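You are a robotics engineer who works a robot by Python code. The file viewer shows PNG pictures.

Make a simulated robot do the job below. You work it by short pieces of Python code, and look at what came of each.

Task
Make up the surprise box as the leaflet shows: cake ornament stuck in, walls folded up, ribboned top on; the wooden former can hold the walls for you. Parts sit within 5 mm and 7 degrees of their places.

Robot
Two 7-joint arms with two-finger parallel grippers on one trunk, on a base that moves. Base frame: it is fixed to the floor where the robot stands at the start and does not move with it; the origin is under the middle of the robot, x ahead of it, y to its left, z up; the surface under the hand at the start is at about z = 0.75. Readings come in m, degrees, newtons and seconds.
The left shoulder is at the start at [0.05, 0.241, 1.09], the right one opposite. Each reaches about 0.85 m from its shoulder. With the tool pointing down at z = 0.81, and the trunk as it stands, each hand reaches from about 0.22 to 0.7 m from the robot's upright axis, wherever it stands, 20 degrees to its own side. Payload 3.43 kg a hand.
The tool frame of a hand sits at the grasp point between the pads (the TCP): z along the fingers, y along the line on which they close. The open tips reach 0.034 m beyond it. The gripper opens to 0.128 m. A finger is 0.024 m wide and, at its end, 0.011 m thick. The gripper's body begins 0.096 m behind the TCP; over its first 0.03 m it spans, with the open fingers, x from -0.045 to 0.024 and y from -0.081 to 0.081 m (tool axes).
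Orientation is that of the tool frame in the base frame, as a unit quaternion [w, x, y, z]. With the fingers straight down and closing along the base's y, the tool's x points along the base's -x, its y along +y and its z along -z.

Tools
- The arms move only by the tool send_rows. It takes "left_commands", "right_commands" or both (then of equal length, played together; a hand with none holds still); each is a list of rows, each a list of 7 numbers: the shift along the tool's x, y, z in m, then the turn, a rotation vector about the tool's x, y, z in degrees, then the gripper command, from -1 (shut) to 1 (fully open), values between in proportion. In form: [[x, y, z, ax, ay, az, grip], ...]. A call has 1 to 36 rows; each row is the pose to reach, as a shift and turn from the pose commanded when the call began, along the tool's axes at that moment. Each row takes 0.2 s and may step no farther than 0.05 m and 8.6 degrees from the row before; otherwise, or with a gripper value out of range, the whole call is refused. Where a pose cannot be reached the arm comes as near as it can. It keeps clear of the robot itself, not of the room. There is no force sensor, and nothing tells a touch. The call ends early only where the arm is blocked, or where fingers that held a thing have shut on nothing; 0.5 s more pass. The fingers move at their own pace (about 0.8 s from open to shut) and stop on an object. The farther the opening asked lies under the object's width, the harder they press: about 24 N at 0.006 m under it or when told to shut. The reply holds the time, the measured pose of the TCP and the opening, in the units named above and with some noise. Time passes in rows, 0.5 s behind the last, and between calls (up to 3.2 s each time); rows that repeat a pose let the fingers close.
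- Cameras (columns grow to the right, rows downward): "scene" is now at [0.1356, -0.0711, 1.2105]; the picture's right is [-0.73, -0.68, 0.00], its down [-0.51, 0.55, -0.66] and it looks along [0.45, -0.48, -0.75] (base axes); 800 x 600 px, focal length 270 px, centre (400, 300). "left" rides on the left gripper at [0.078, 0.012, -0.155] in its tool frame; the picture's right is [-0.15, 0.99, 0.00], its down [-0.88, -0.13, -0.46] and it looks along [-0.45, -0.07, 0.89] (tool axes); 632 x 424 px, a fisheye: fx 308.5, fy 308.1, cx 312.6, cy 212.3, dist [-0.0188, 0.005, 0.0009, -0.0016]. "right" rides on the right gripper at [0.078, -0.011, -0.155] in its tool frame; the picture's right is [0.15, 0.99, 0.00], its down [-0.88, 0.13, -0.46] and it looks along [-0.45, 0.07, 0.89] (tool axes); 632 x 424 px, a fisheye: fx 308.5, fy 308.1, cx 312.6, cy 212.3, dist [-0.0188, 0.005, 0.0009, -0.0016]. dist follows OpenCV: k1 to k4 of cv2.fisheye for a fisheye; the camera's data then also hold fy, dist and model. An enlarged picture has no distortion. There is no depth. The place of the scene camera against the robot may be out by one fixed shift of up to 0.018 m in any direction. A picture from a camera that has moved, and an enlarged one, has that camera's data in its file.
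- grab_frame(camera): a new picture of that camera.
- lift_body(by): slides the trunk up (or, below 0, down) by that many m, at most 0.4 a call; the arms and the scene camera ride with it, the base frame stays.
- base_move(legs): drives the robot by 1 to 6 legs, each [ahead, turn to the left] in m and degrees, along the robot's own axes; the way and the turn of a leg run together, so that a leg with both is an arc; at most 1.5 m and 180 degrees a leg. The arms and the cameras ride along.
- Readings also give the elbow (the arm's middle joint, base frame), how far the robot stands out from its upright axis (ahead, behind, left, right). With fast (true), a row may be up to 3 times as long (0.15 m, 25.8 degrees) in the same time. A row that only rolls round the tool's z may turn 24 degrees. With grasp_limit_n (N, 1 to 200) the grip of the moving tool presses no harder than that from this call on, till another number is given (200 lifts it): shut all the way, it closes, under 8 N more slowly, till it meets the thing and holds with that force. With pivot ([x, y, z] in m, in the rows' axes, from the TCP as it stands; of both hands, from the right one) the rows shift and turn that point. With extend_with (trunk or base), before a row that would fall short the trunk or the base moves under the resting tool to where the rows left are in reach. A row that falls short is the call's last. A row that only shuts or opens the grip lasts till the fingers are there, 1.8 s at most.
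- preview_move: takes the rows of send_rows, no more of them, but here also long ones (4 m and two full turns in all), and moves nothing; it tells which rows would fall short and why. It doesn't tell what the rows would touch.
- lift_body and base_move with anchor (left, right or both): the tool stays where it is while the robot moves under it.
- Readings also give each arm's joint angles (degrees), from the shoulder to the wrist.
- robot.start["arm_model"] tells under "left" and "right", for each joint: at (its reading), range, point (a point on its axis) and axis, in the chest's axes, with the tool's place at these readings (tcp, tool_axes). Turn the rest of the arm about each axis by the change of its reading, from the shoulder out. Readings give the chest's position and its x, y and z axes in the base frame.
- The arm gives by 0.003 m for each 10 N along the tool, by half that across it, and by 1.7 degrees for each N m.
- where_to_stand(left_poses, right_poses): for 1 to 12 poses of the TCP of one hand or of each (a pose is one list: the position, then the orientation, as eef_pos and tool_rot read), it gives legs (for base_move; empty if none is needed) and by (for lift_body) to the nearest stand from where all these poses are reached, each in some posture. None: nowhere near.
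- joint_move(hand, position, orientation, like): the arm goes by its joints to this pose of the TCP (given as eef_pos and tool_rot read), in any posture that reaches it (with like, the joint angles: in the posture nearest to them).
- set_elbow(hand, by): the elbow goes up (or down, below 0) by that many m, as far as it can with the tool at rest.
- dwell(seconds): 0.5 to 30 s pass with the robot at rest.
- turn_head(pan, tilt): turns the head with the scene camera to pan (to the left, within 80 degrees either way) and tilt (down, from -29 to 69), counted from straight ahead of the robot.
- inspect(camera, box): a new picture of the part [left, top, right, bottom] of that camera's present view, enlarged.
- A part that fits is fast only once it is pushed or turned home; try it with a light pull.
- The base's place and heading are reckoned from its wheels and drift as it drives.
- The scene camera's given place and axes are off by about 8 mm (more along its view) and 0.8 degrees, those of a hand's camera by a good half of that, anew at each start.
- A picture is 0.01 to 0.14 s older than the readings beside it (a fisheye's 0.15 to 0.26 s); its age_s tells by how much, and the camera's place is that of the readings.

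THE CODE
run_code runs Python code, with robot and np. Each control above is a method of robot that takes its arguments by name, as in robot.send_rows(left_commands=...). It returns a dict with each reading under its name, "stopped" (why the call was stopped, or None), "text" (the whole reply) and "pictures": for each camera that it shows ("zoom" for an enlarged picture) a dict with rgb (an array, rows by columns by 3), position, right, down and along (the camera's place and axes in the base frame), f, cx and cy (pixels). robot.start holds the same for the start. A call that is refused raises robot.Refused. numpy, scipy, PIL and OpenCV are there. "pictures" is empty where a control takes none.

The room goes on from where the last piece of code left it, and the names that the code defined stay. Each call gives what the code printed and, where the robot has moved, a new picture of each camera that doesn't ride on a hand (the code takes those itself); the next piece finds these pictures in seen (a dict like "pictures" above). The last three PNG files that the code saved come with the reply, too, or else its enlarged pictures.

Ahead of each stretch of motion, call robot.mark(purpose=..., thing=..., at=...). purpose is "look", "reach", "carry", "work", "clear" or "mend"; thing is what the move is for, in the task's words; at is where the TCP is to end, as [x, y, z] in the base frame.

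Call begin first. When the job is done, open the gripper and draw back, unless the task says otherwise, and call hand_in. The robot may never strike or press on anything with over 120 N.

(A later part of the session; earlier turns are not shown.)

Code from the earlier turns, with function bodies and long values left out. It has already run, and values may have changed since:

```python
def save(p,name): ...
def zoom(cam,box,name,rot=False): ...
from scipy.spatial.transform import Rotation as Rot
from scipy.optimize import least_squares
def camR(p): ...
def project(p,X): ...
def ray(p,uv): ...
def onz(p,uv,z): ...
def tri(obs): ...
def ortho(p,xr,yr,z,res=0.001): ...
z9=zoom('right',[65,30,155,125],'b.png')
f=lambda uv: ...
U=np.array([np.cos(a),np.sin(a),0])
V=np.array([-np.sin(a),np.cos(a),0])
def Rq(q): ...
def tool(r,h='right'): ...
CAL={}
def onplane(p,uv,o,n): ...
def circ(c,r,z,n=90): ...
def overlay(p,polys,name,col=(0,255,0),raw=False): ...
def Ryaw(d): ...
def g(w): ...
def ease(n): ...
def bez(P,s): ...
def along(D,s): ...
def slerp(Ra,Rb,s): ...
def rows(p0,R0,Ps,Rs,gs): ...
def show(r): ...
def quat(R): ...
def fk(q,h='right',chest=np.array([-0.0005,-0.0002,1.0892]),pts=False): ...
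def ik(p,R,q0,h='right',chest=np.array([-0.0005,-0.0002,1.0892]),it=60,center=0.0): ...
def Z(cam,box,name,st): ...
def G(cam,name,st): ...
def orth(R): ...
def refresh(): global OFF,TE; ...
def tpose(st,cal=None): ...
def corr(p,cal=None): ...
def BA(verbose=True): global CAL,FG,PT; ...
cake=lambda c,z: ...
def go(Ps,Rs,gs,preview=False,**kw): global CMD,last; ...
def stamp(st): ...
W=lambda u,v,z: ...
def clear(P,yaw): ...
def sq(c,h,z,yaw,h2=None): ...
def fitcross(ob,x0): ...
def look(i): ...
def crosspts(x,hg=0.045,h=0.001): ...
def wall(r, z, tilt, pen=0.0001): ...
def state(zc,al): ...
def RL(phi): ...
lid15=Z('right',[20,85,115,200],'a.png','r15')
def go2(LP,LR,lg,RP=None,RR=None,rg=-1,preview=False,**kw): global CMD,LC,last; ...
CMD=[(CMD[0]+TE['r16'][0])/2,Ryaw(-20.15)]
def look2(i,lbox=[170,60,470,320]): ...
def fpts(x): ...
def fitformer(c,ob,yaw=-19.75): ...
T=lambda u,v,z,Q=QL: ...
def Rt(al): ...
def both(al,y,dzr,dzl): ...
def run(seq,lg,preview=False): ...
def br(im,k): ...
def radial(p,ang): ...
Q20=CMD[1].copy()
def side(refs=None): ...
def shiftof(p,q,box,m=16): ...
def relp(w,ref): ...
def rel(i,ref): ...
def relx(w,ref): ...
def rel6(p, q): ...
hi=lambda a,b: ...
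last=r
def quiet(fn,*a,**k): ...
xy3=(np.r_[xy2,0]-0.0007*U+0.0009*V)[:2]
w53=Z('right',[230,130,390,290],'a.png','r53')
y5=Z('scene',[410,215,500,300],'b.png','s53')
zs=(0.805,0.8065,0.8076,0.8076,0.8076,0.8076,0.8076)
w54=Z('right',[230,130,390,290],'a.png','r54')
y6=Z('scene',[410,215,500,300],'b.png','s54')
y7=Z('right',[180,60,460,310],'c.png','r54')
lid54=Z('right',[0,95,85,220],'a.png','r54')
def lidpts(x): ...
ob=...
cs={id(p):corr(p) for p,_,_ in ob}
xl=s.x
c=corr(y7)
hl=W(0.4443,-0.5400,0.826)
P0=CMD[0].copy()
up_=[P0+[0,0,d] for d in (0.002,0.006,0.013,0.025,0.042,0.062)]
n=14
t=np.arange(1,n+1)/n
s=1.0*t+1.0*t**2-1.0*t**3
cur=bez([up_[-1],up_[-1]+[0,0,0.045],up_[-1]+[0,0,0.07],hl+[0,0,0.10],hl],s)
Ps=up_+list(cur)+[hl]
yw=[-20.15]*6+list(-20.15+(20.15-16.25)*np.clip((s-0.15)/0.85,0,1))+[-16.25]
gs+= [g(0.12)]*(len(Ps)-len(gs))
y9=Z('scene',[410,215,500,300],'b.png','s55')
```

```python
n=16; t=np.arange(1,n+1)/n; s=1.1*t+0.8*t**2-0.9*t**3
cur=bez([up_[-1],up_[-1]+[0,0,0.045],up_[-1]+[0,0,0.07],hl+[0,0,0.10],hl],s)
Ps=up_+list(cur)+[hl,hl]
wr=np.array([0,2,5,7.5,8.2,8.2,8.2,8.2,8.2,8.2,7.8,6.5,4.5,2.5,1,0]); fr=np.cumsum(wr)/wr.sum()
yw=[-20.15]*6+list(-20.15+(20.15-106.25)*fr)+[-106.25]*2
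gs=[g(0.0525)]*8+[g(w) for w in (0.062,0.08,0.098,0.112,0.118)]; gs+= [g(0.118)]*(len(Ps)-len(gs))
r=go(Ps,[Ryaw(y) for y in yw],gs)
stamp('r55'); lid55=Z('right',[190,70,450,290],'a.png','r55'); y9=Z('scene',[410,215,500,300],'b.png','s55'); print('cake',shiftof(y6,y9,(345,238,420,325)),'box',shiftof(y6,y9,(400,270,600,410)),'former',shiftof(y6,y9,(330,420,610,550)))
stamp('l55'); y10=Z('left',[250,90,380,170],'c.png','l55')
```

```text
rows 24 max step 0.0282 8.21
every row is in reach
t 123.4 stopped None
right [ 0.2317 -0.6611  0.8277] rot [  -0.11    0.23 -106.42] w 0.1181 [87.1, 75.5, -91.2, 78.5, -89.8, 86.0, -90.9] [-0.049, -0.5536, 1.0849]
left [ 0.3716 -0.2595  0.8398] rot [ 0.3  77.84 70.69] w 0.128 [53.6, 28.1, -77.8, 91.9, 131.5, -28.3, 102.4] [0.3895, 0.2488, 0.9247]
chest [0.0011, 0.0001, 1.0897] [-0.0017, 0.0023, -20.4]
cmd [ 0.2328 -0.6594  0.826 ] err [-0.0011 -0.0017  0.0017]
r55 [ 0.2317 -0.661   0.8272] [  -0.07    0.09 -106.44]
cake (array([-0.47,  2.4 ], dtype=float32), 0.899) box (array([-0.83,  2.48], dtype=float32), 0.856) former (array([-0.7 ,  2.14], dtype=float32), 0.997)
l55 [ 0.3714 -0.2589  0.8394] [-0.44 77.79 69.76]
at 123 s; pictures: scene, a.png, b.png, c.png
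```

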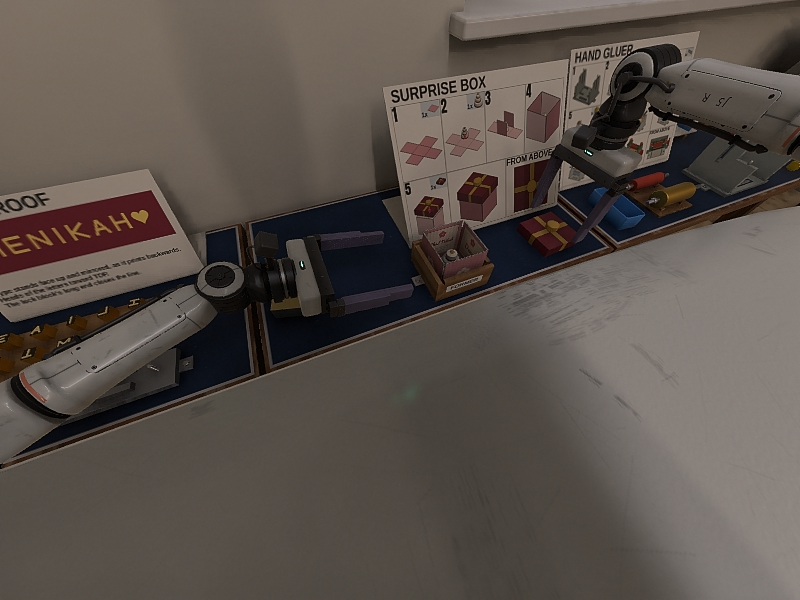

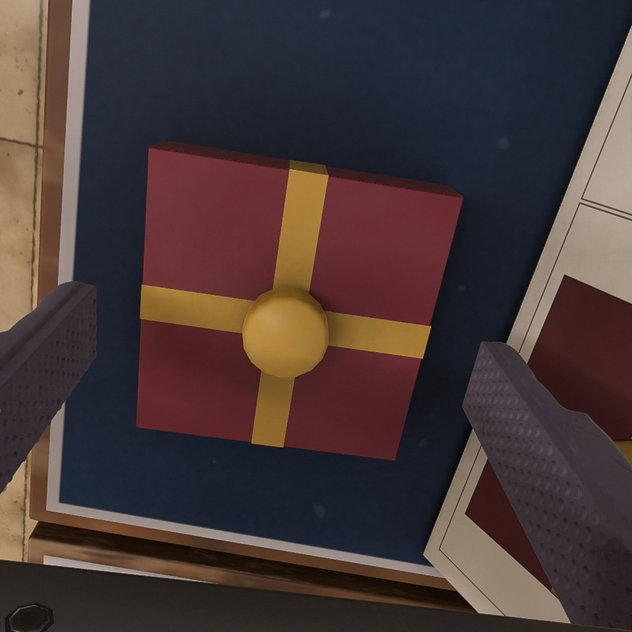

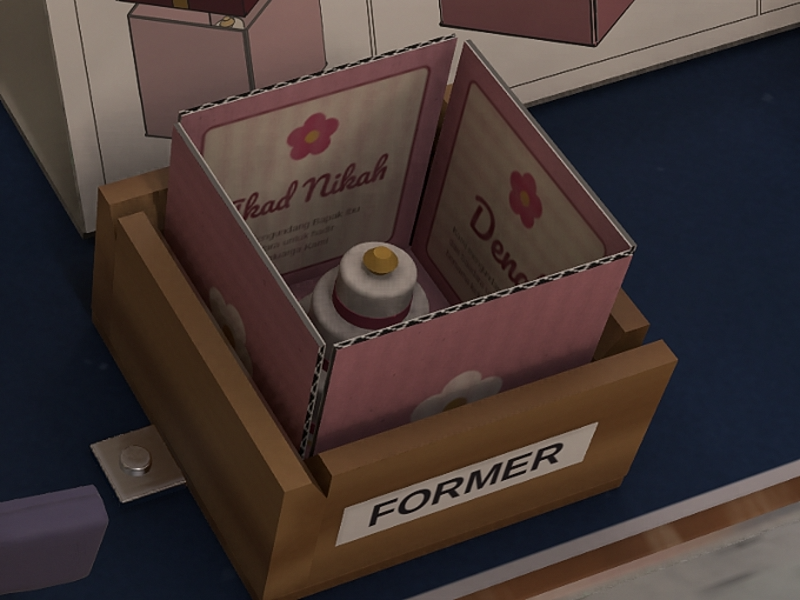

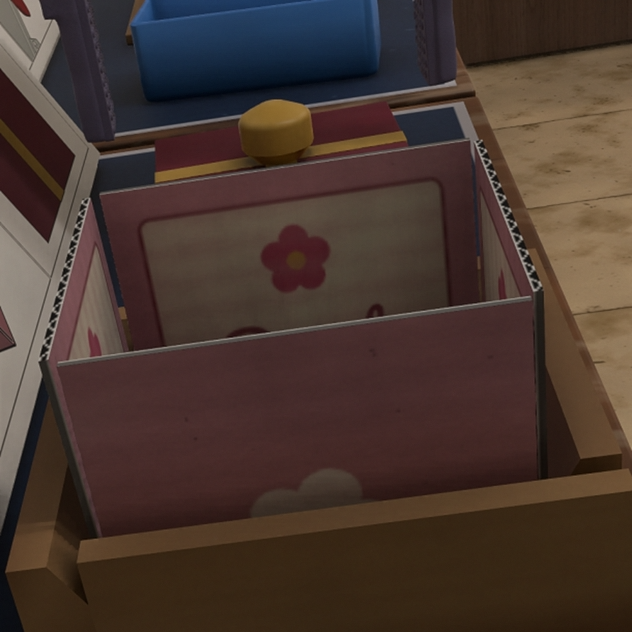

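```python
c=corr(lid55); ob=[('NLt',(149,148)),('FLt',(463,198)),('FRt',(394,460)),('NRt',(136,427)),('NLb',(160,141)),('FLb',(447,185))]
c2=corr(lid54); ob2=[('NLt',(380,197)),('NLb',(473,196)),('FLt',(533,548)),('FLb',(600,514)),('FRt',(198,523))]
s=least_squares(lambda x:np.r_[np.concatenate([project(c,lidpts(x)[n])-uv for n,uv in ob]),0.1*np.concatenate([project(c2,lidpts(x)[n])-uv for n,uv in ob2]),(x[5]-0.749)/0.001],xl,x_scale=[.001,.001,1,.001,.001,.001]); print(s.x,s.fun.round(1)); xl2=s.x
t=TE['r55'][0]; print('hand',t@U,t@V,t[2])
# rim of the box: register scene and left camera on the former, then triangulate
def register(p,ob,key):
    P=fpts([0.4368,-0.2710,0,-19.75])
    def res(x):
        CAL[key]=x; c=corr(p); return np.r_[np.concatenate([project(c,P[n])-uv for n,uv in ob]),x[:3]/0.005,x[3:]/0.003]
    s=least_squares(res,np.zeros(6),x_scale=0.001); CAL[key]=s.x; print(key,s.x,s.fun[:-6].round(1))
register(y9,[('NLt',(286,492)),('FLt',(99,186)),('NRt',(678,360)),('NRb',(622,486)),('FLb',(92,318)),('screw',(135,459))],'s55')
y11=Z('left',[210,70,420,270],'a.png','l55')
register(y11,[('NLt',(504,321)),('FLt',(135,370)),('NLb',(500,457)),('FLb',(175,496)),('screw',(336,487))],'l55')
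RIM={}
for nm,a_,b_ in (('far L',(179,111),(40,361)),('far R',(455,34),(84,199)),('near L',(334,349),(543,290)),('near R',(633,251),(482,140)),('left F',(173,123),(57,365)),('left N',(319,349),(531,300)),('right F',(471,40),(100,191)),('right N',(636,245),(470,139))):
    X,e=tri([(corr(y9),a_),(corr(y10),b_)]); RIM[nm]=X; print(nm,round(X@U,4),round(X@V,4),round(X[2],4),e)
```

```text
[  0.4423  -0.5403 -16.3626   0.0489   0.7736   0.7504] [-1.2 -0.1 -0.6 -0.6  0.4  0.4 -0.1  0.4  1.9 -0.3 -0.2  0.8  0.8 -0.5
  1.  -0.4  0.9 -0.5  0.6 -0.3  1.1 -0.5  1.4]
hand 0.4438341167277709 -0.5419240595632343 0.8271584174777109
s55 [ 0.0009 -0.0009  0.0001  0.0016  0.0012  0.0041] [ 0.2  0.4  0.1  0.5  0.7 -0.8 -0.6 -0.  -0.8  1.5  0.3 -1.6]
l55 [0.0007 0.0015 0.0009 0.0027 0.0028 0.0019] [-1.  -0.8 -0.3 -0.6  0.2  0.3  0.8  1.6  0.4 -0.2]
far L 0.4838 -0.227 0.8415 [0.0002 0.0002]
far R 0.4834 -0.314 0.8416 [0.0002 0.0002]
near L 0.39 -0.2263 0.842 [0. 0.]
near R 0.39 -0.3141 0.8422 [0.0005 0.0005]
left F 0.48 -0.2234 0.8417 [0.0003 0.0003]
left N 0.3924 -0.2235 0.8413 [0.0004 0.0004]
right F 0.4796 -0.317 0.8417 [0.0005 0.0005]
right N 0.3923 -0.3166 0.8418 [0.0002 0.0002]
at 123 s; pictures: a.png
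```

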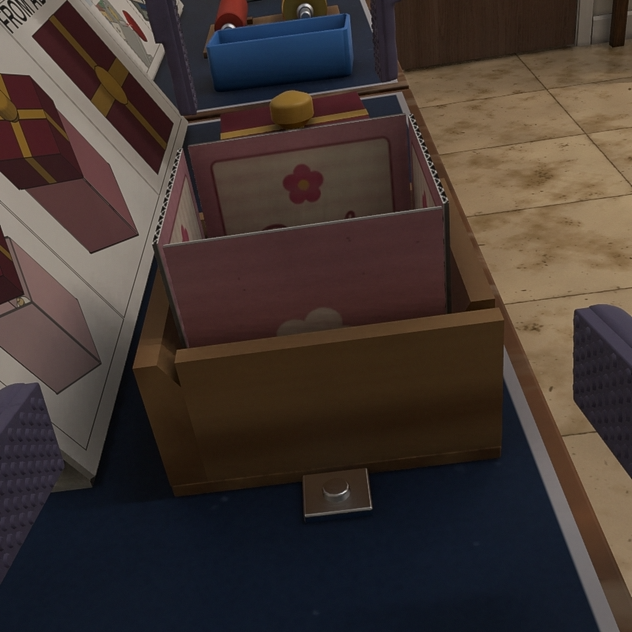

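```python
gp=W(0.4428,-0.5388,0.7945)
Ps=list(bez([CMD[0],gp],ease(4)))+[gp]
r=go(Ps,Ryaw(-106.2),[g(w) for w in (0.118,0.114,0.11,0.107)]+[-1],grasp_limit_n=12)
stamp('r56'); lid56=Z('right',[190,70,450,320],'a.png','r56'); y12=Z('scene',[500,180,620,270],'b.png','s56')
```

```text
rows 5 max step 0.0108 0.05
every row is in reach
t 125.3 stopped None
right [ 0.231  -0.6582  0.7963] rot [  -0.11    0.23 -106.42] w 0.0978 [83.4, 75.3, -92.2, 78.6, -89.9, 81.3, -90.5] [-0.0437, -0.5541, 1.0774]
left [ 0.3715 -0.2595  0.8398] rot [ 0.3  77.84 70.69] w 0.128 [53.6, 28.1, -77.8, 91.9, 131.5, -28.3, 102.4] [0.3895, 0.2488, 0.9247]
chest [0.0011, 0.0001, 1.0897] [-0.0017, 0.0023, -20.4]
cmd [ 0.2318 -0.6578  0.7945] err [-0.0008 -0.0004  0.0018]
r56 [ 0.231  -0.6578  0.7963] [  -0.04    0.03 -106.34]
at 125 s; pictures: scene, a.png, b.png
```

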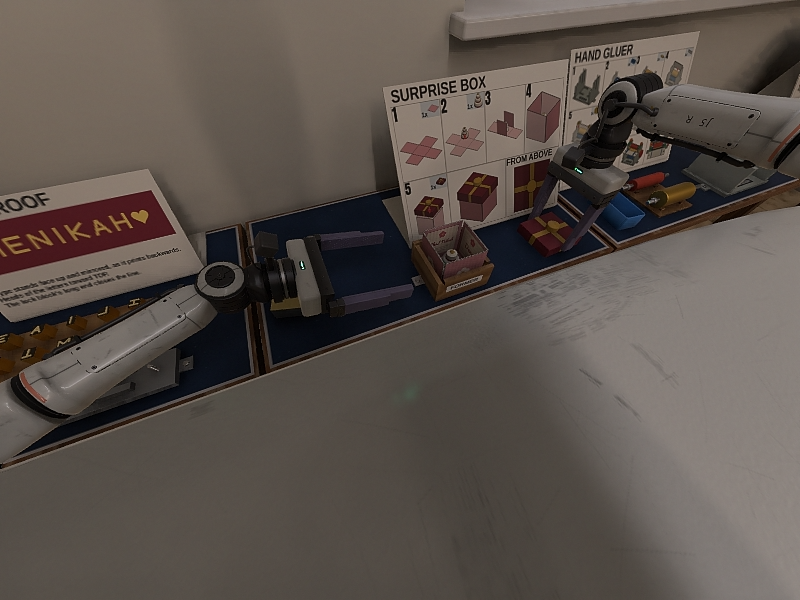

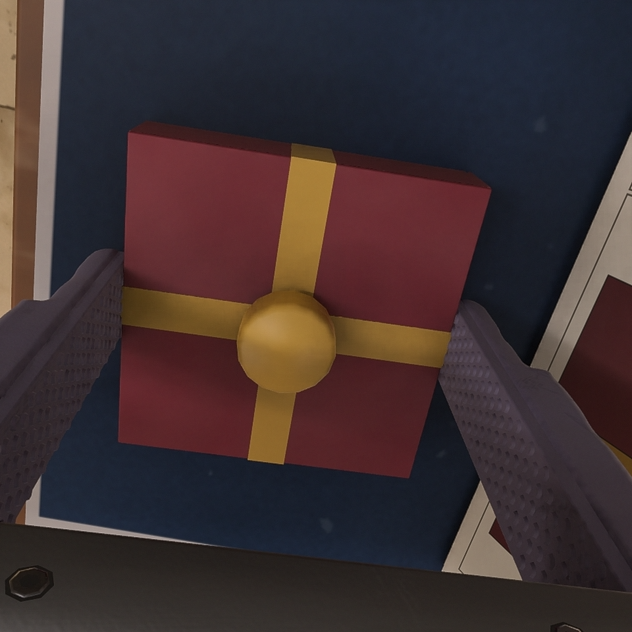

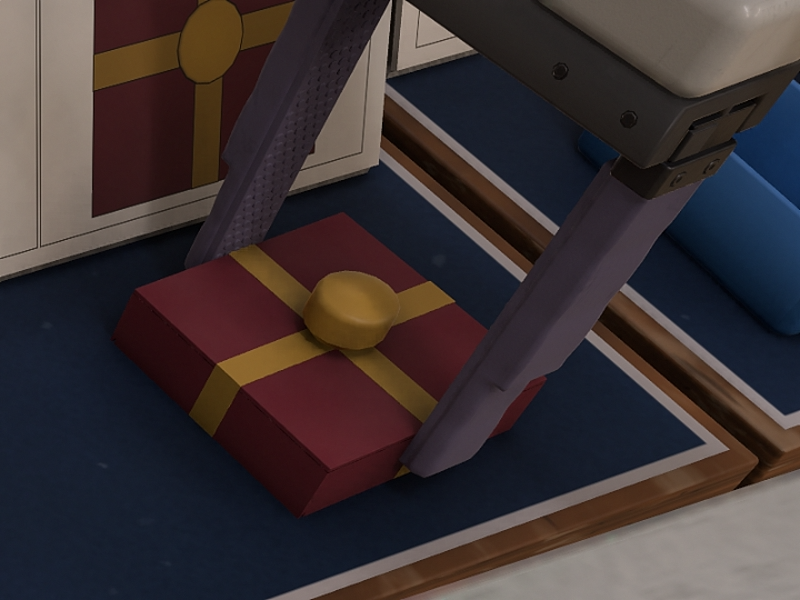

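```python
c=corr(lid56); ob=[('NLt',(128,131)),('FLt',(492,187)),('FRt',(410,478)),('NRt',(118,442)),('NLb',(145,121)),('FLb',(472,172))]
s=least_squares(lambda x:np.r_[np.concatenate([project(c,lidpts(x)[n])-uv for n,uv in ob]),(x[3]-0.0492)/0.0003],xl2,x_scale=[.001,.001,1,.001,.001,.001]); print(s.x,s.fun.round(1)); x=s.x
t,R=TE['r56']; LB=R.T@(W(x[0],x[1],x[5])-t); LH=x[4]-x[5]; LW=x[3]; print('lid bottom centre in tool',LB,'height',LH,'yaw rel',x[2]-90+106.34)
def lidpose(u,v,z,tilt,yaw=-109.9):
    R=Rot.from_rotvec(-np.radians(tilt)*(U+V)).as_matrix()@Ryaw(yaw); return W(u,v,z)-R@LB,R
Pe,Re=lidpose(0.4368-0.0025+0.0005,-0.2701+0.0025+0.0015,0.8495,3.0)
n=17; s=ease(n); P0=CMD[0].copy()
Ps=list(bez([P0,P0+[0,0,0.10],P0+[0,0,0.14]+0.05*V,Pe+[0,0,0.055],Pe],s))
for P in Ps: print(round(P@V,3),round(P[2]-0.047,3),end=' | ')
Rs=slerp(CMD[1],Re,np.clip((s-0.08)/0.92,0,1))
robot.mark(purpose='carry',thing='ribboned top, onto the box',at=lidpose(0.4368,-0.2701,0.82,0)[0].tolist())
r=go(Ps+[Pe]*2,Rs+[Re]*2,-1)
def look3(i):
    stamp('r%d'%i); stamp('l%d'%i)
    return Z('right',[190,60,450,310],'a.png','r%d'%i),Z('scene',[405,205,505,300],'b.png','s%d'%i),Z('left',[225,65,405,245],'c.png','l%d'%i)
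K57=look3(57)
```

```text
[  0.442   -0.5397 -16.2603   0.0492   0.7732   0.7511] [-0.5  0.   0.3  0.5 -0.3 -0.4  0.4  0.1  0.  -0.1  0.2 -0.1 -0. ]
lid bottom centre in tool [-0.0006 -0.0001  0.0452] height 0.022170600918399286 yaw rel 0.07966891773928353
-0.539 0.751 | -0.538 0.761 | -0.537 0.777 | -0.532 0.797 | -0.52 0.819 | -0.501 0.84 | -0.475 0.855 | -0.446 0.867 | -0.415 0.874 | -0.384 0.879 | -0.354 0.88 | -0.326 0.879 | -0.301 0.875 | -0.282 0.869 | -0.268 0.86 | -0.264 0.851 | -0.263 0.848 | rows 19 max step 0.0319 0.54
every row is in reach
t 129.2 stopped None
right [ 0.3165 -0.3951  0.8943] rot [   3.03   -3.26 -109.72] w 0.0978 [95.0, 56.0, -88.3, 112.3, -89.5, 95.3, -34.4] [0.0546, -0.541, 1.1047]
left [ 0.3716 -0.2595  0.8398] rot [ 0.3  77.84 70.69] w 0.128 [53.7, 28.2, -77.8, 92.0, 131.5, -28.3, 102.6] [0.3895, 0.2488, 0.9247]
chest [-0.0005, 0.0002, 1.0894] [-0.0017, 0.0023, -20.4]
cmd [ 0.3164 -0.3952  0.8946] err [ 0.0001  0.0001 -0.0003]
r57 [ 0.3161 -0.3942  0.8948] [   3.1    -3.24 -109.79]
l57 [ 0.3714 -0.2589  0.8394] [-0.44 77.78 69.76]
at 129 s; pictures: scene, a.png, b.png, c.png
```

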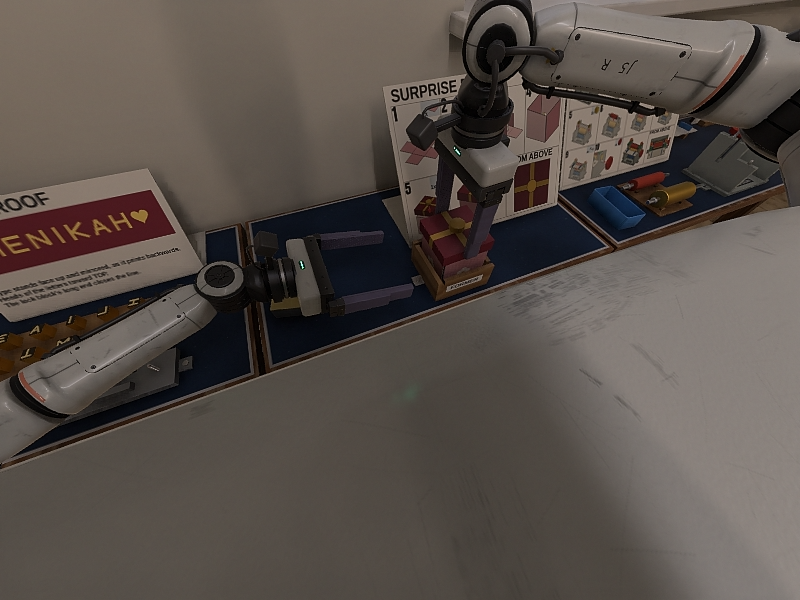

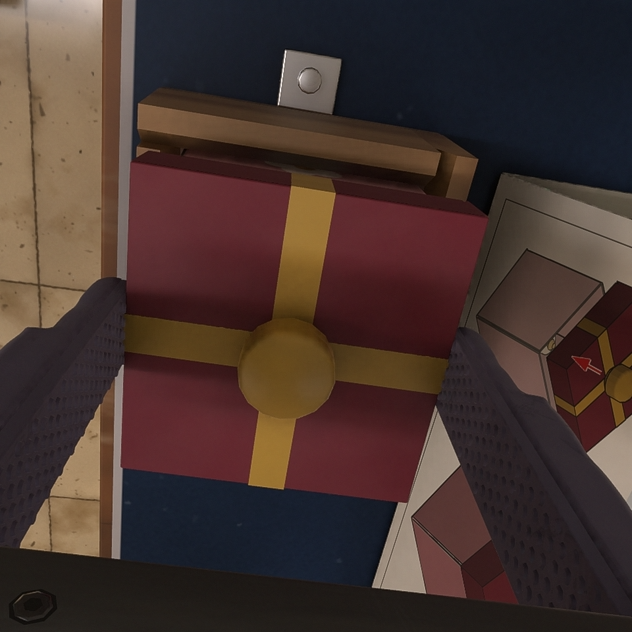

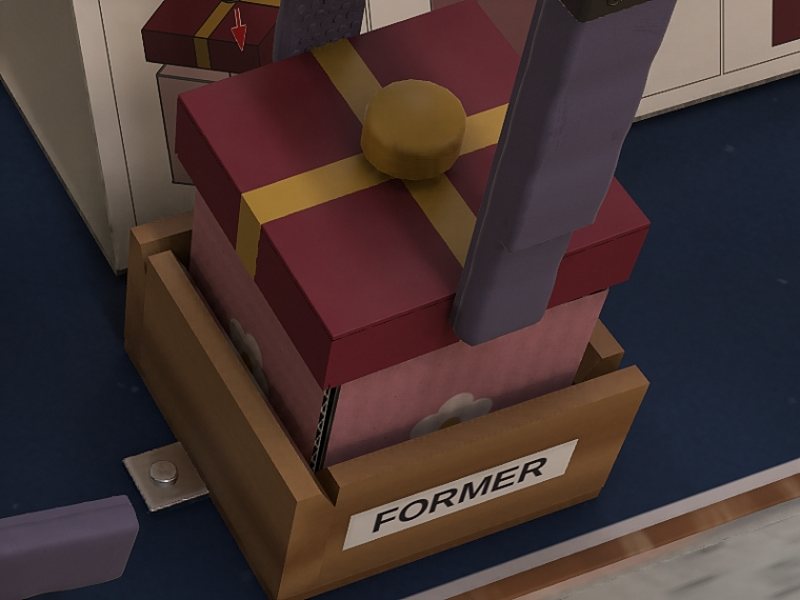

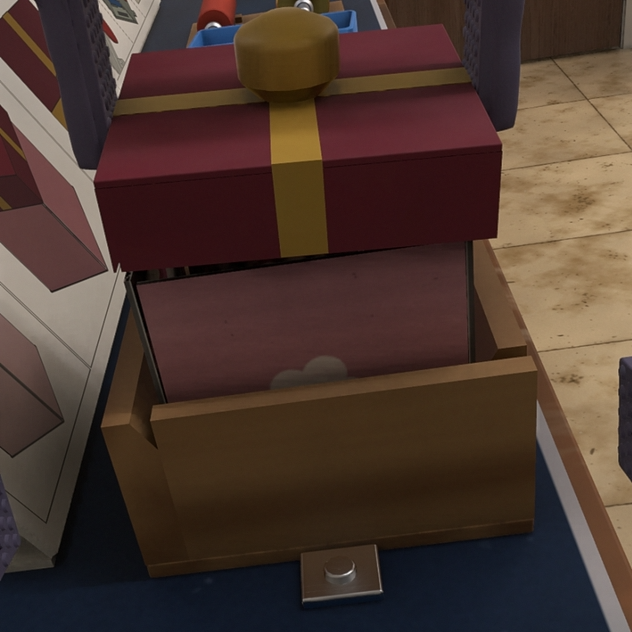

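```python
a,b,c=K57
register(b,[('NLt',(298,501)),('FLt',(131,227)),('NRt',(650,382)),('NRb',(599,496)),('FLb',(124,346)),('screw',(163,471))],'s57')
register(c,[('NLt',(538,371)),('FLt',(103,429)),('NLb',(534,532)),('FLb',(150,577)),('screw',(340,567))],'l57')
register(a,[('NLt',(138,103)),('FLt',(479,159)),('NLb',(156,88)),('FLb',(437,132)),('screw',(310,80))],'r57')
def lid6(x):
    c0=W(*x[:3]); R=Rot.from_rotvec(np.radians(x[3]*U+x[4]*V)).as_matrix()@Rot.from_euler('z',x[5],degrees=True).as_matrix(); h=x[6]
    return {n+k:c0+R@np.array([a*h,b*h,z]) for n,(a,b) in (('NL',(-1,1)),('NR',(-1,-1)),('FL',(1,1)),('FR',(1,-1))) for k,z in (('t',x[7]),('b',0))}
def fitlid(ob,x0):
    cs={id(p):corr(p) for p,_,_ in ob}
    s=least_squares(lambda x:np.concatenate([project(cs[id(p)],lid6(x)[n])-uv for p,n,uv in ob]),x0,x_scale=[.001]*3+[1]*3+[.001]*2); print(s.x); print(s.fun.round(1))
    for n,X in lid6(s.x).items():
        if n[2]=='b': print(n,round(X@U,4),round(X@V,4),round(X[2],4))
    return s.x
ob=[(a,'NLt',(131,163)),(a,'FLt',(488,217)),(a,'FRt',(407,502)),(a,'NRt',(121,467)),
(b,'NLt',(331,337)),(b,'FLt',(178,94)),(b,'NRt',(650,224)),(b,'NLb',(324,391)),(b,'NRb',(630,280)),(b,'FLb',(174,150)),
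(c,'NLt',(502,145)),(c,'FLt',(94,181)),(c,'NLb',(498,237)),(c,'FLb',(114,272)),(c,'FRt',(131,53)),(c,'NRt',(444,25))]
x57=fitlid(ob,[0.434,-0.267,0.849,-3,-3,-20,0.049,0.022])
Bc=CMD[0]+CMD[1]@LB; print('cmd bottom centre',Bc@U,Bc@V,Bc[2])
zc=Z('left',[245,125,290,160],'a.png','l57'); zd=Z('left',[345,115,390,150],'b.png','l57')
```

```text
s57 [ 0.0009 -0.0003  0.0002  0.001   0.0011  0.0037] [ 0.5  0.1 -0.4  0.4  0.3 -0.2 -0.2 -0.3 -0.5  0.9  0.1 -0.8]
l57 [0.0004 0.0005 0.0002 0.0032 0.0031 0.0027] [-0.7 -0.7 -0.4 -1.  -0.3 -0.   1.1  2.2  0.4 -0.3]
r57 [-0.0003 -0.0013 -0.0017  0.0003 -0.0043  0.0018] [-1.8  1.4 -0.8 -0.5  3.1 -1.   1.7  0.4 -1.4 -0.4]
[  0.4345  -0.2662   0.8487  -3.1828  -3.245  -19.6469   0.0489   0.0234]
[-1.7 -1.9  2.7  0.6  1.1  2.4 -1.3  2.3  1.2  0.2  0.3 -1.2  0.3 -0.5
 -1.8 -1.2 -2.6 -1.   1.3  0.5  1.2  0.5  1.6  1.3 -0.8  0.5  1.8 -0.8
  1.5  1.6 -1.5  1. ]
NLb 0.3854 -0.2177 0.8432
NRb 0.3858 -0.3155 0.8487
FLb 0.4831 -0.217 0.8487
FRb 0.4836 -0.3147 0.8542
cmd bottom centre 0.4348 -0.2661 0.8495
at 129 s; pictures: a.png, b.png
```

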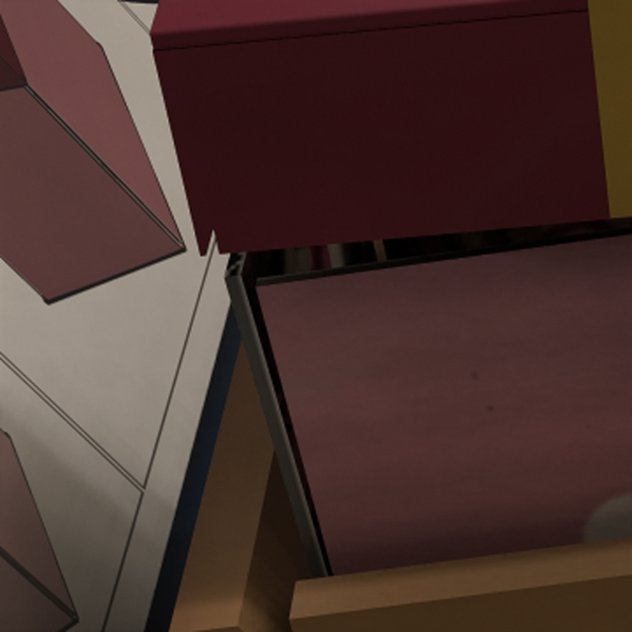

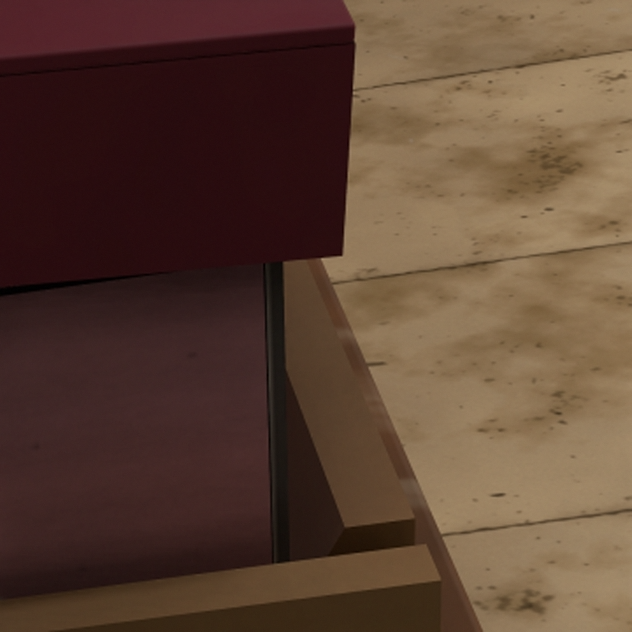

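```python
import inspect as _i
K58=look3(58)
print(type(K58), K58.keys() if hasattr(K58,'keys') else len(K58))
```

```text
r58 [ 0.3161 -0.3942  0.8948] [   3.1    -3.24 -109.79]
l58 [ 0.3714 -0.2589  0.8394] [-0.44 77.78 69.76]
<class 'tuple'> 3
at 129 s; pictures: a.png, b.png, c.png
```

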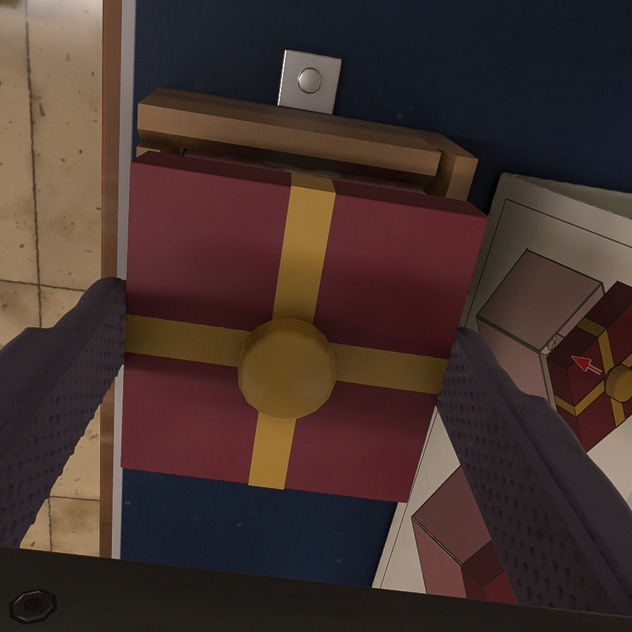

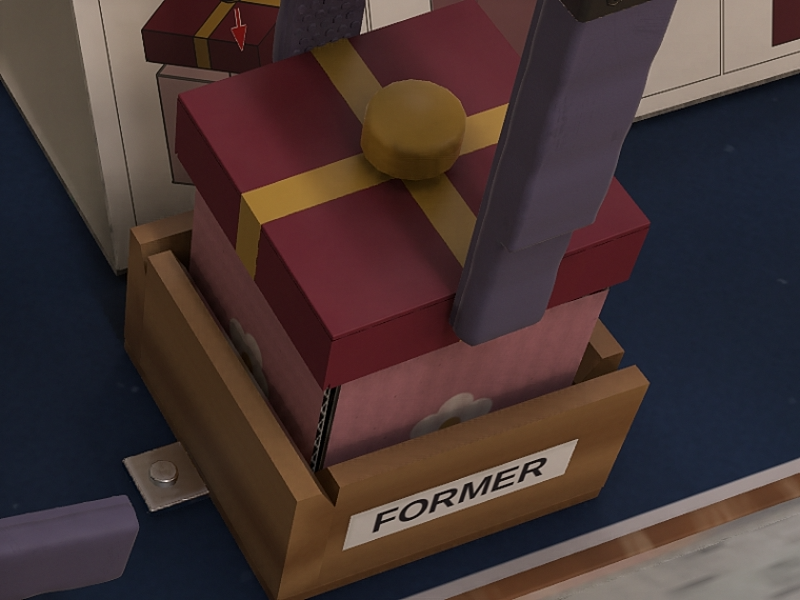

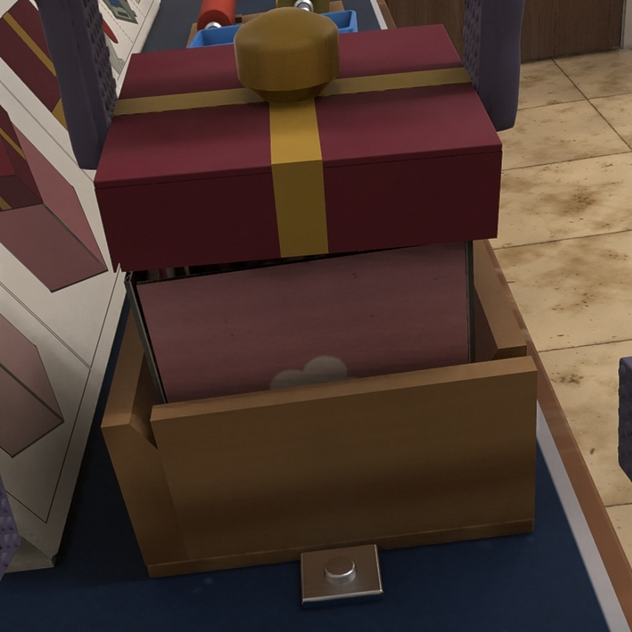

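```python
Pend,Rend=lidpose(0.4371,-0.2700,0.820,0,yaw=-110.2)
robot.mark(purpose="carry",thing="ribboned top",at=[float(x) for x in Pend])
way=[(0.4348,-0.2662,0.8480,3.0,-110.0),(0.4349,-0.2666,0.8458,3.0,-110.1),(0.4353,-0.2674,0.8443,3.0,-110.2),(0.4365,-0.2690,0.8440,3.0,-110.2),(0.4377,-0.2705,0.8440,3.0,-110.2),(0.4382,-0.2711,0.8440,3.0,-110.2),(0.4382,-0.2711,0.8440,3.0,-110.2)]
PP=[lidpose(u,v,z,t,yaw=y) for u,v,z,t,y in way]
r=go([p for p,_ in PP],[R for _,R in PP],-1)
K59=look3(59)
```

```text
rows 7 max step 0.0022 0.1
every row is in reach
t 130.7 stopped None
right [ 0.3162 -0.4022  0.8895] rot [   2.96   -3.17 -110.38] w 0.0978 [94.3, 56.6, -88.6, 111.6, -90.1, 94.7, -35.2] [0.0536, -0.5413, 1.1061]
left [ 0.3715 -0.2595  0.8398] rot [ 0.3  77.84 70.69] w 0.128 [53.7, 28.2, -77.8, 92.0, 131.5, -28.3, 102.6] [0.3895, 0.2488, 0.9247]
chest [-0.0005, 0.0003, 1.0894] [-0.0017, 0.0023, -20.4]
cmd [ 0.3179 -0.4011  0.8891] err [-0.0017 -0.0011  0.0004]
r59 [ 0.3157 -0.4018  0.8895] [   2.86   -3.16 -110.35]
l59 [ 0.3713 -0.2588  0.8394] [-0.44 77.79 69.76]
at 131 s; pictures: scene, a.png, b.png, c.png
```

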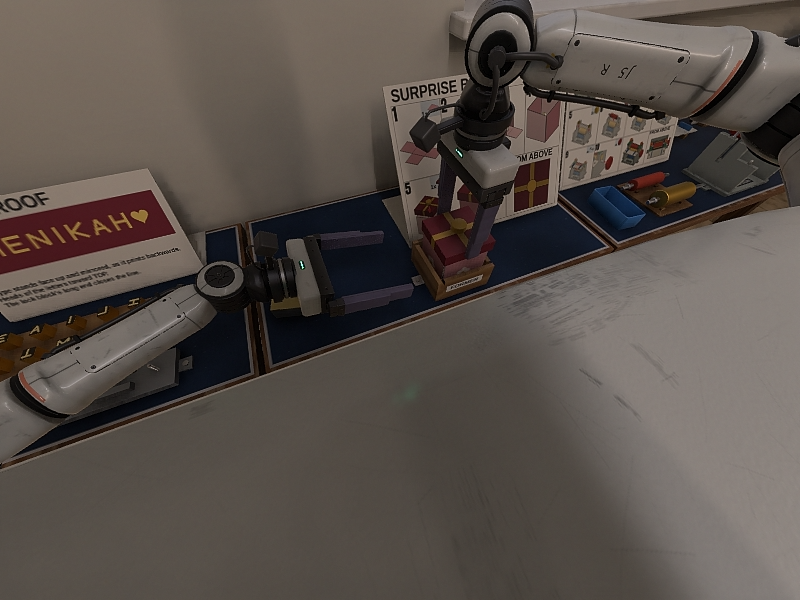

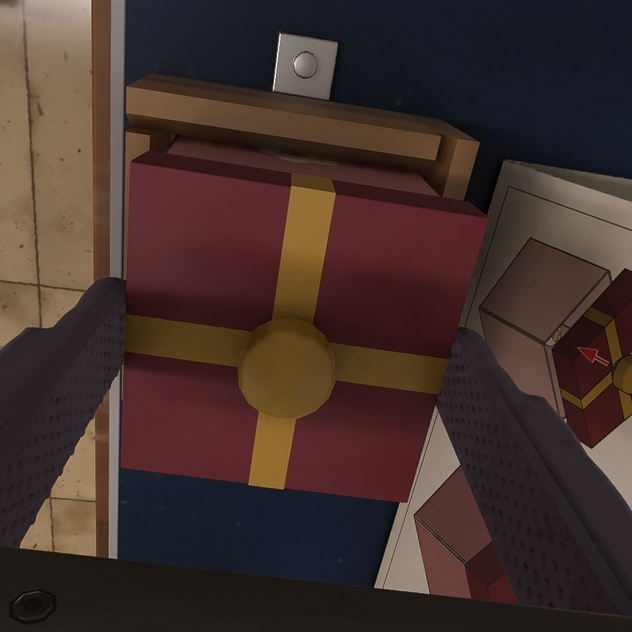

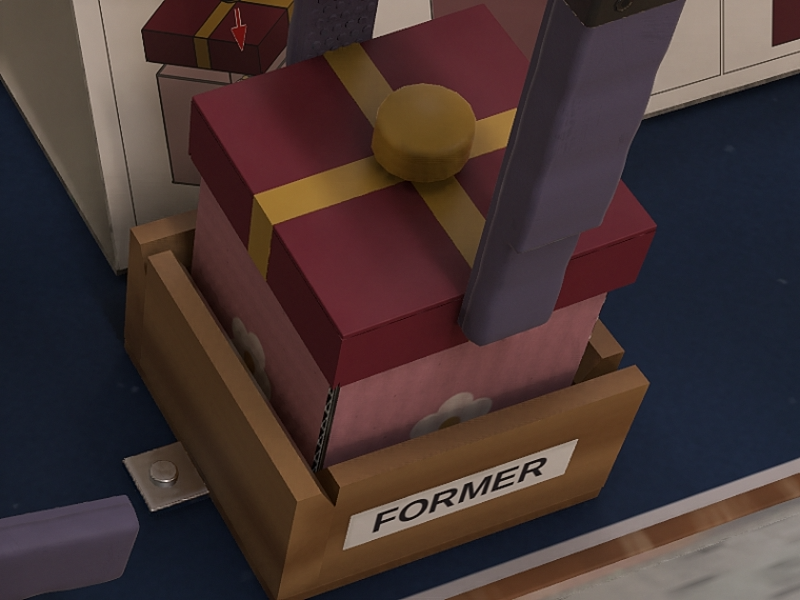

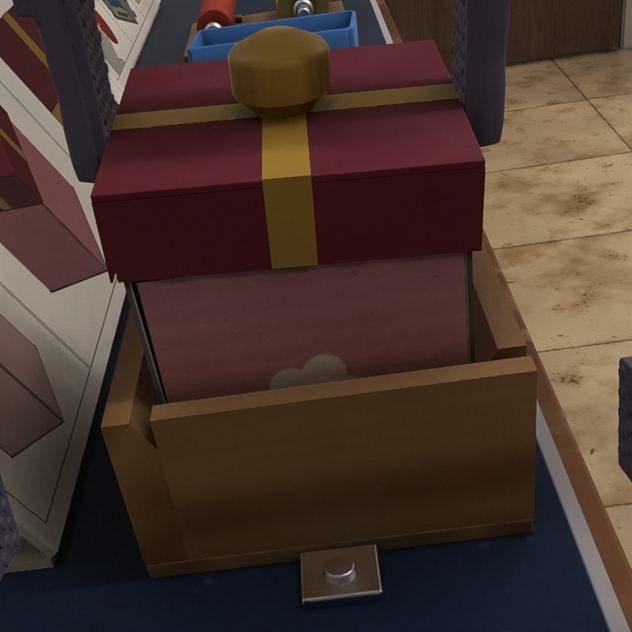

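```python
e=tool(last)[0]-CMD[0]; print(e@U,e@V)
d=TE['r59'][0]-TE['r58'][0]; print('moved',d@U,d@V,d[2])
a=Z('scene',[462,238,492,262],'a.png','s59')
b=Z('left',[245,125,290,170],'b.png','l59')
c=Z('left',[335,115,380,160],'c.png','l59')
```

```text
-0.0012030514664139525 -0.001615368838247751
moved 0.002281044419690813 -0.0072912526994219195 -0.005300063599552485
at 131 s; pictures: a.png, b.png, c.png
```

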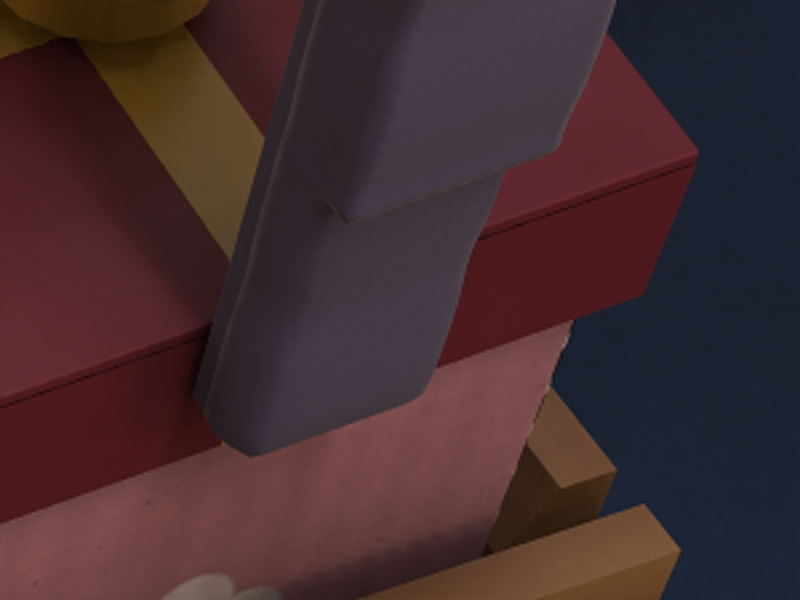

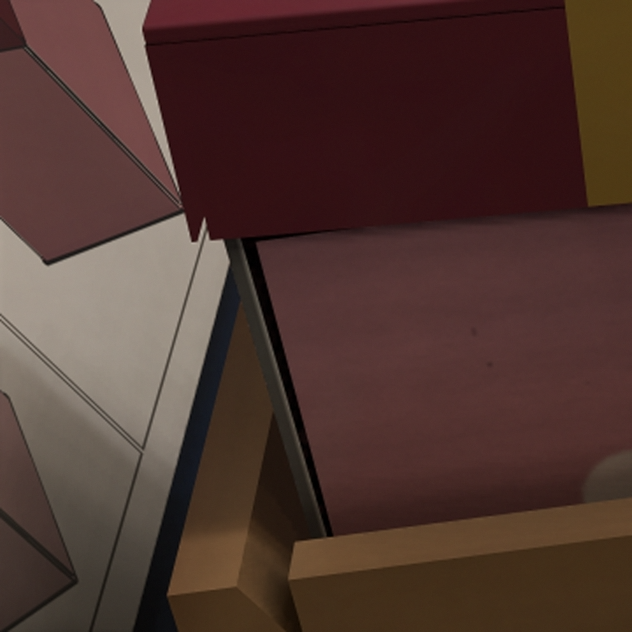

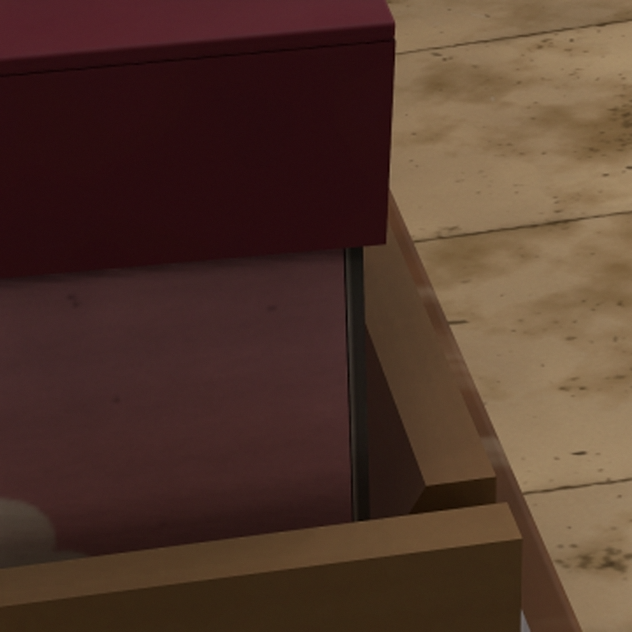

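```python
way=[(0.4382,-0.2709,0.8436,2.4,-110.2),(0.4381,-0.2707,0.8428,1.7,-110.2),(0.4380,-0.2705,0.8418,1.1,-110.2),(0.4378,-0.2703,0.8405,0.6,-110.2),(0.4376,-0.2701,0.8390,0.25,-110.2),(0.4374,-0.2700,0.8372,0.0,-110.2),(0.4372,-0.2699,0.8360,0.0,-110.2),(0.4372,-0.2699,0.8357,0.0,-110.2)]
PP=[lidpose(u,v,z,t,yaw=y) for u,v,z,t,y in way]
r=go([p for p,_ in PP],[R for _,R in PP],-1)
e=tool(last)[0]-CMD[0]; print(e@U,e@V,e[2])
K60=look3(60)
```

```text
rows 8 max step 0.0018 0.99
every row is in reach
t 132.4 stopped None
right [ 0.3176 -0.4035  0.8833] rot [  -0.01   -0.41 -110.2 ] w 0.0978 [92.9, 56.8, -88.1, 108.2, -87.3, 93.8, -38.6] [0.0505, -0.5409, 1.0989]
left [ 0.3716 -0.2595  0.8398] rot [ 0.3  77.84 70.69] w 0.128 [53.7, 28.2, -77.8, 92.0, 131.5, -28.3, 102.6] [0.3895, 0.2488, 0.9247]
chest [-0.0005, 0.0002, 1.0894] [-0.0017, 0.0023, -20.4]
cmd [ 0.3188 -0.4027  0.8809] err [-0.0012 -0.0008  0.0024]
-0.0008091796736563685 -0.0011918169819473967 0.002352358943336408
r60 [ 0.3179 -0.4031  0.8832] [  -0.08   -0.27 -110.17]
l60 [ 0.3714 -0.2588  0.8394] [-0.41 77.79 69.79]
at 132 s; pictures: scene, a.png, b.png, c.png
```

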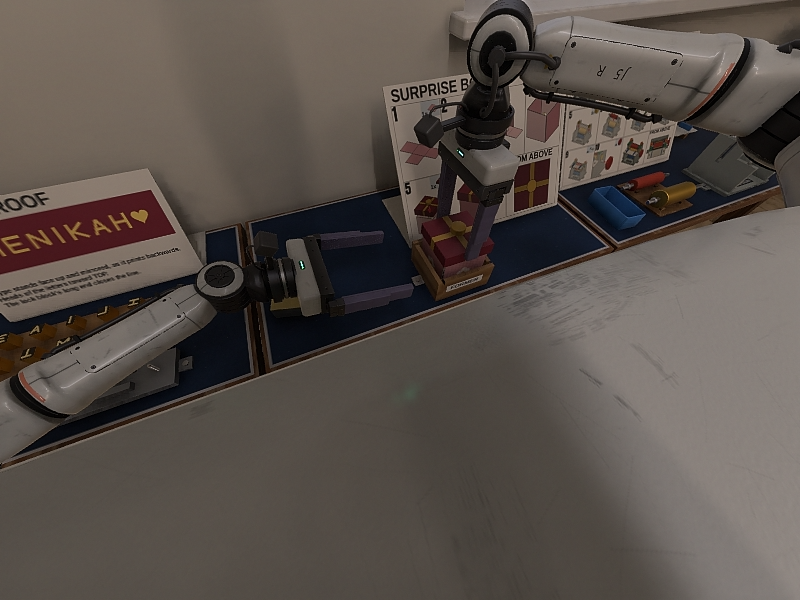

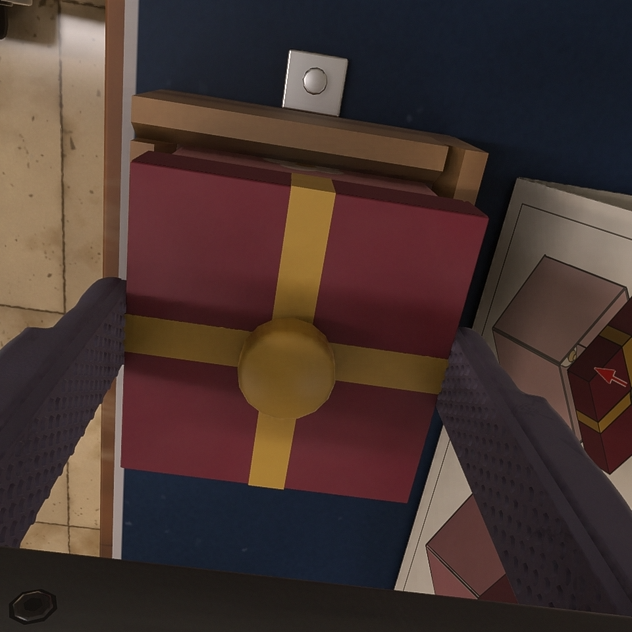

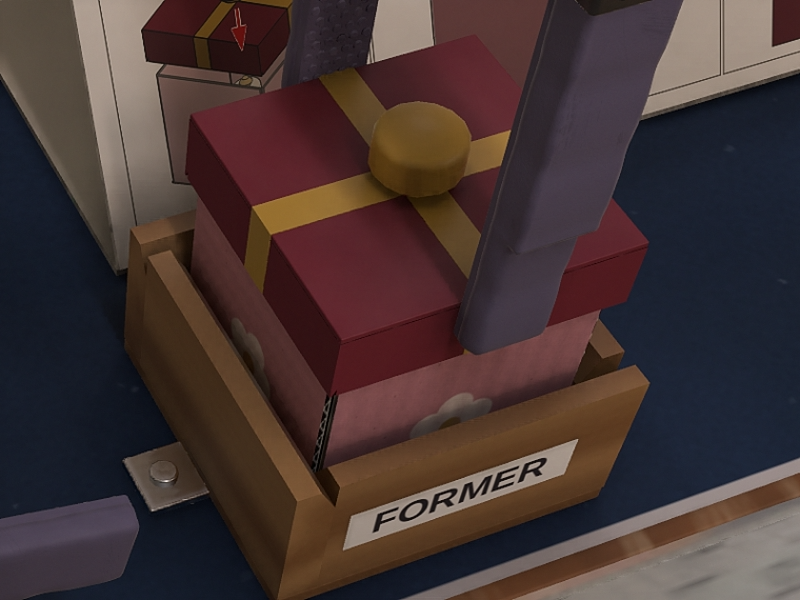

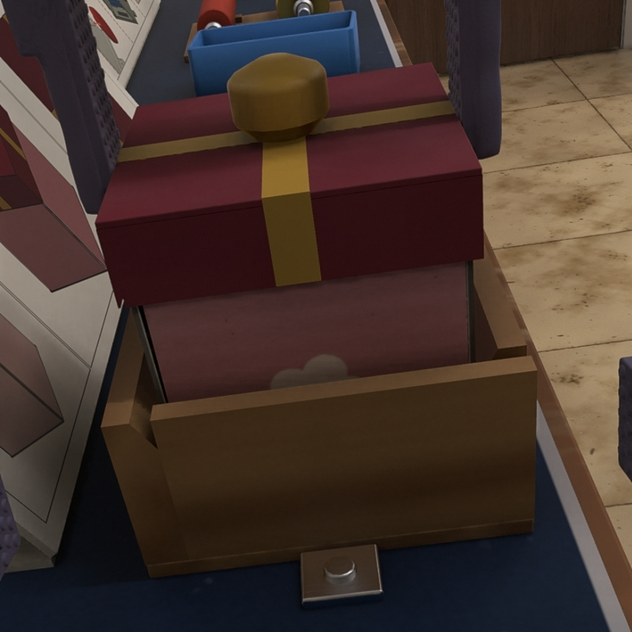

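```python
print(x57); print({k:v for k,v in CAL.items() if k[1:] in ('56','57')})
a=Z('scene',[462,238,492,262],'a.png','s60')
b=Z('left',[245,125,290,170],'b.png','l60')
c=Z('left',[335,115,380,160],'c.png','l60')
```

```text
[  0.4345  -0.2662   0.8487  -3.1828  -3.245  -19.6469   0.0489   0.0234]
{'s57': array([ 0.0009, -0.0003,  0.0002,  0.001 ,  0.0011,  0.0037]), 'l57': array([0.0004, 0.0005, 0.0002, 0.0032, 0.0031, 0.0027]), 'r57': array([-0.0003, -0.0013, -0.0017,  0.0003, -0.0043,  0.0018])}
at 132 s; pictures: a.png, b.png, c.png
```

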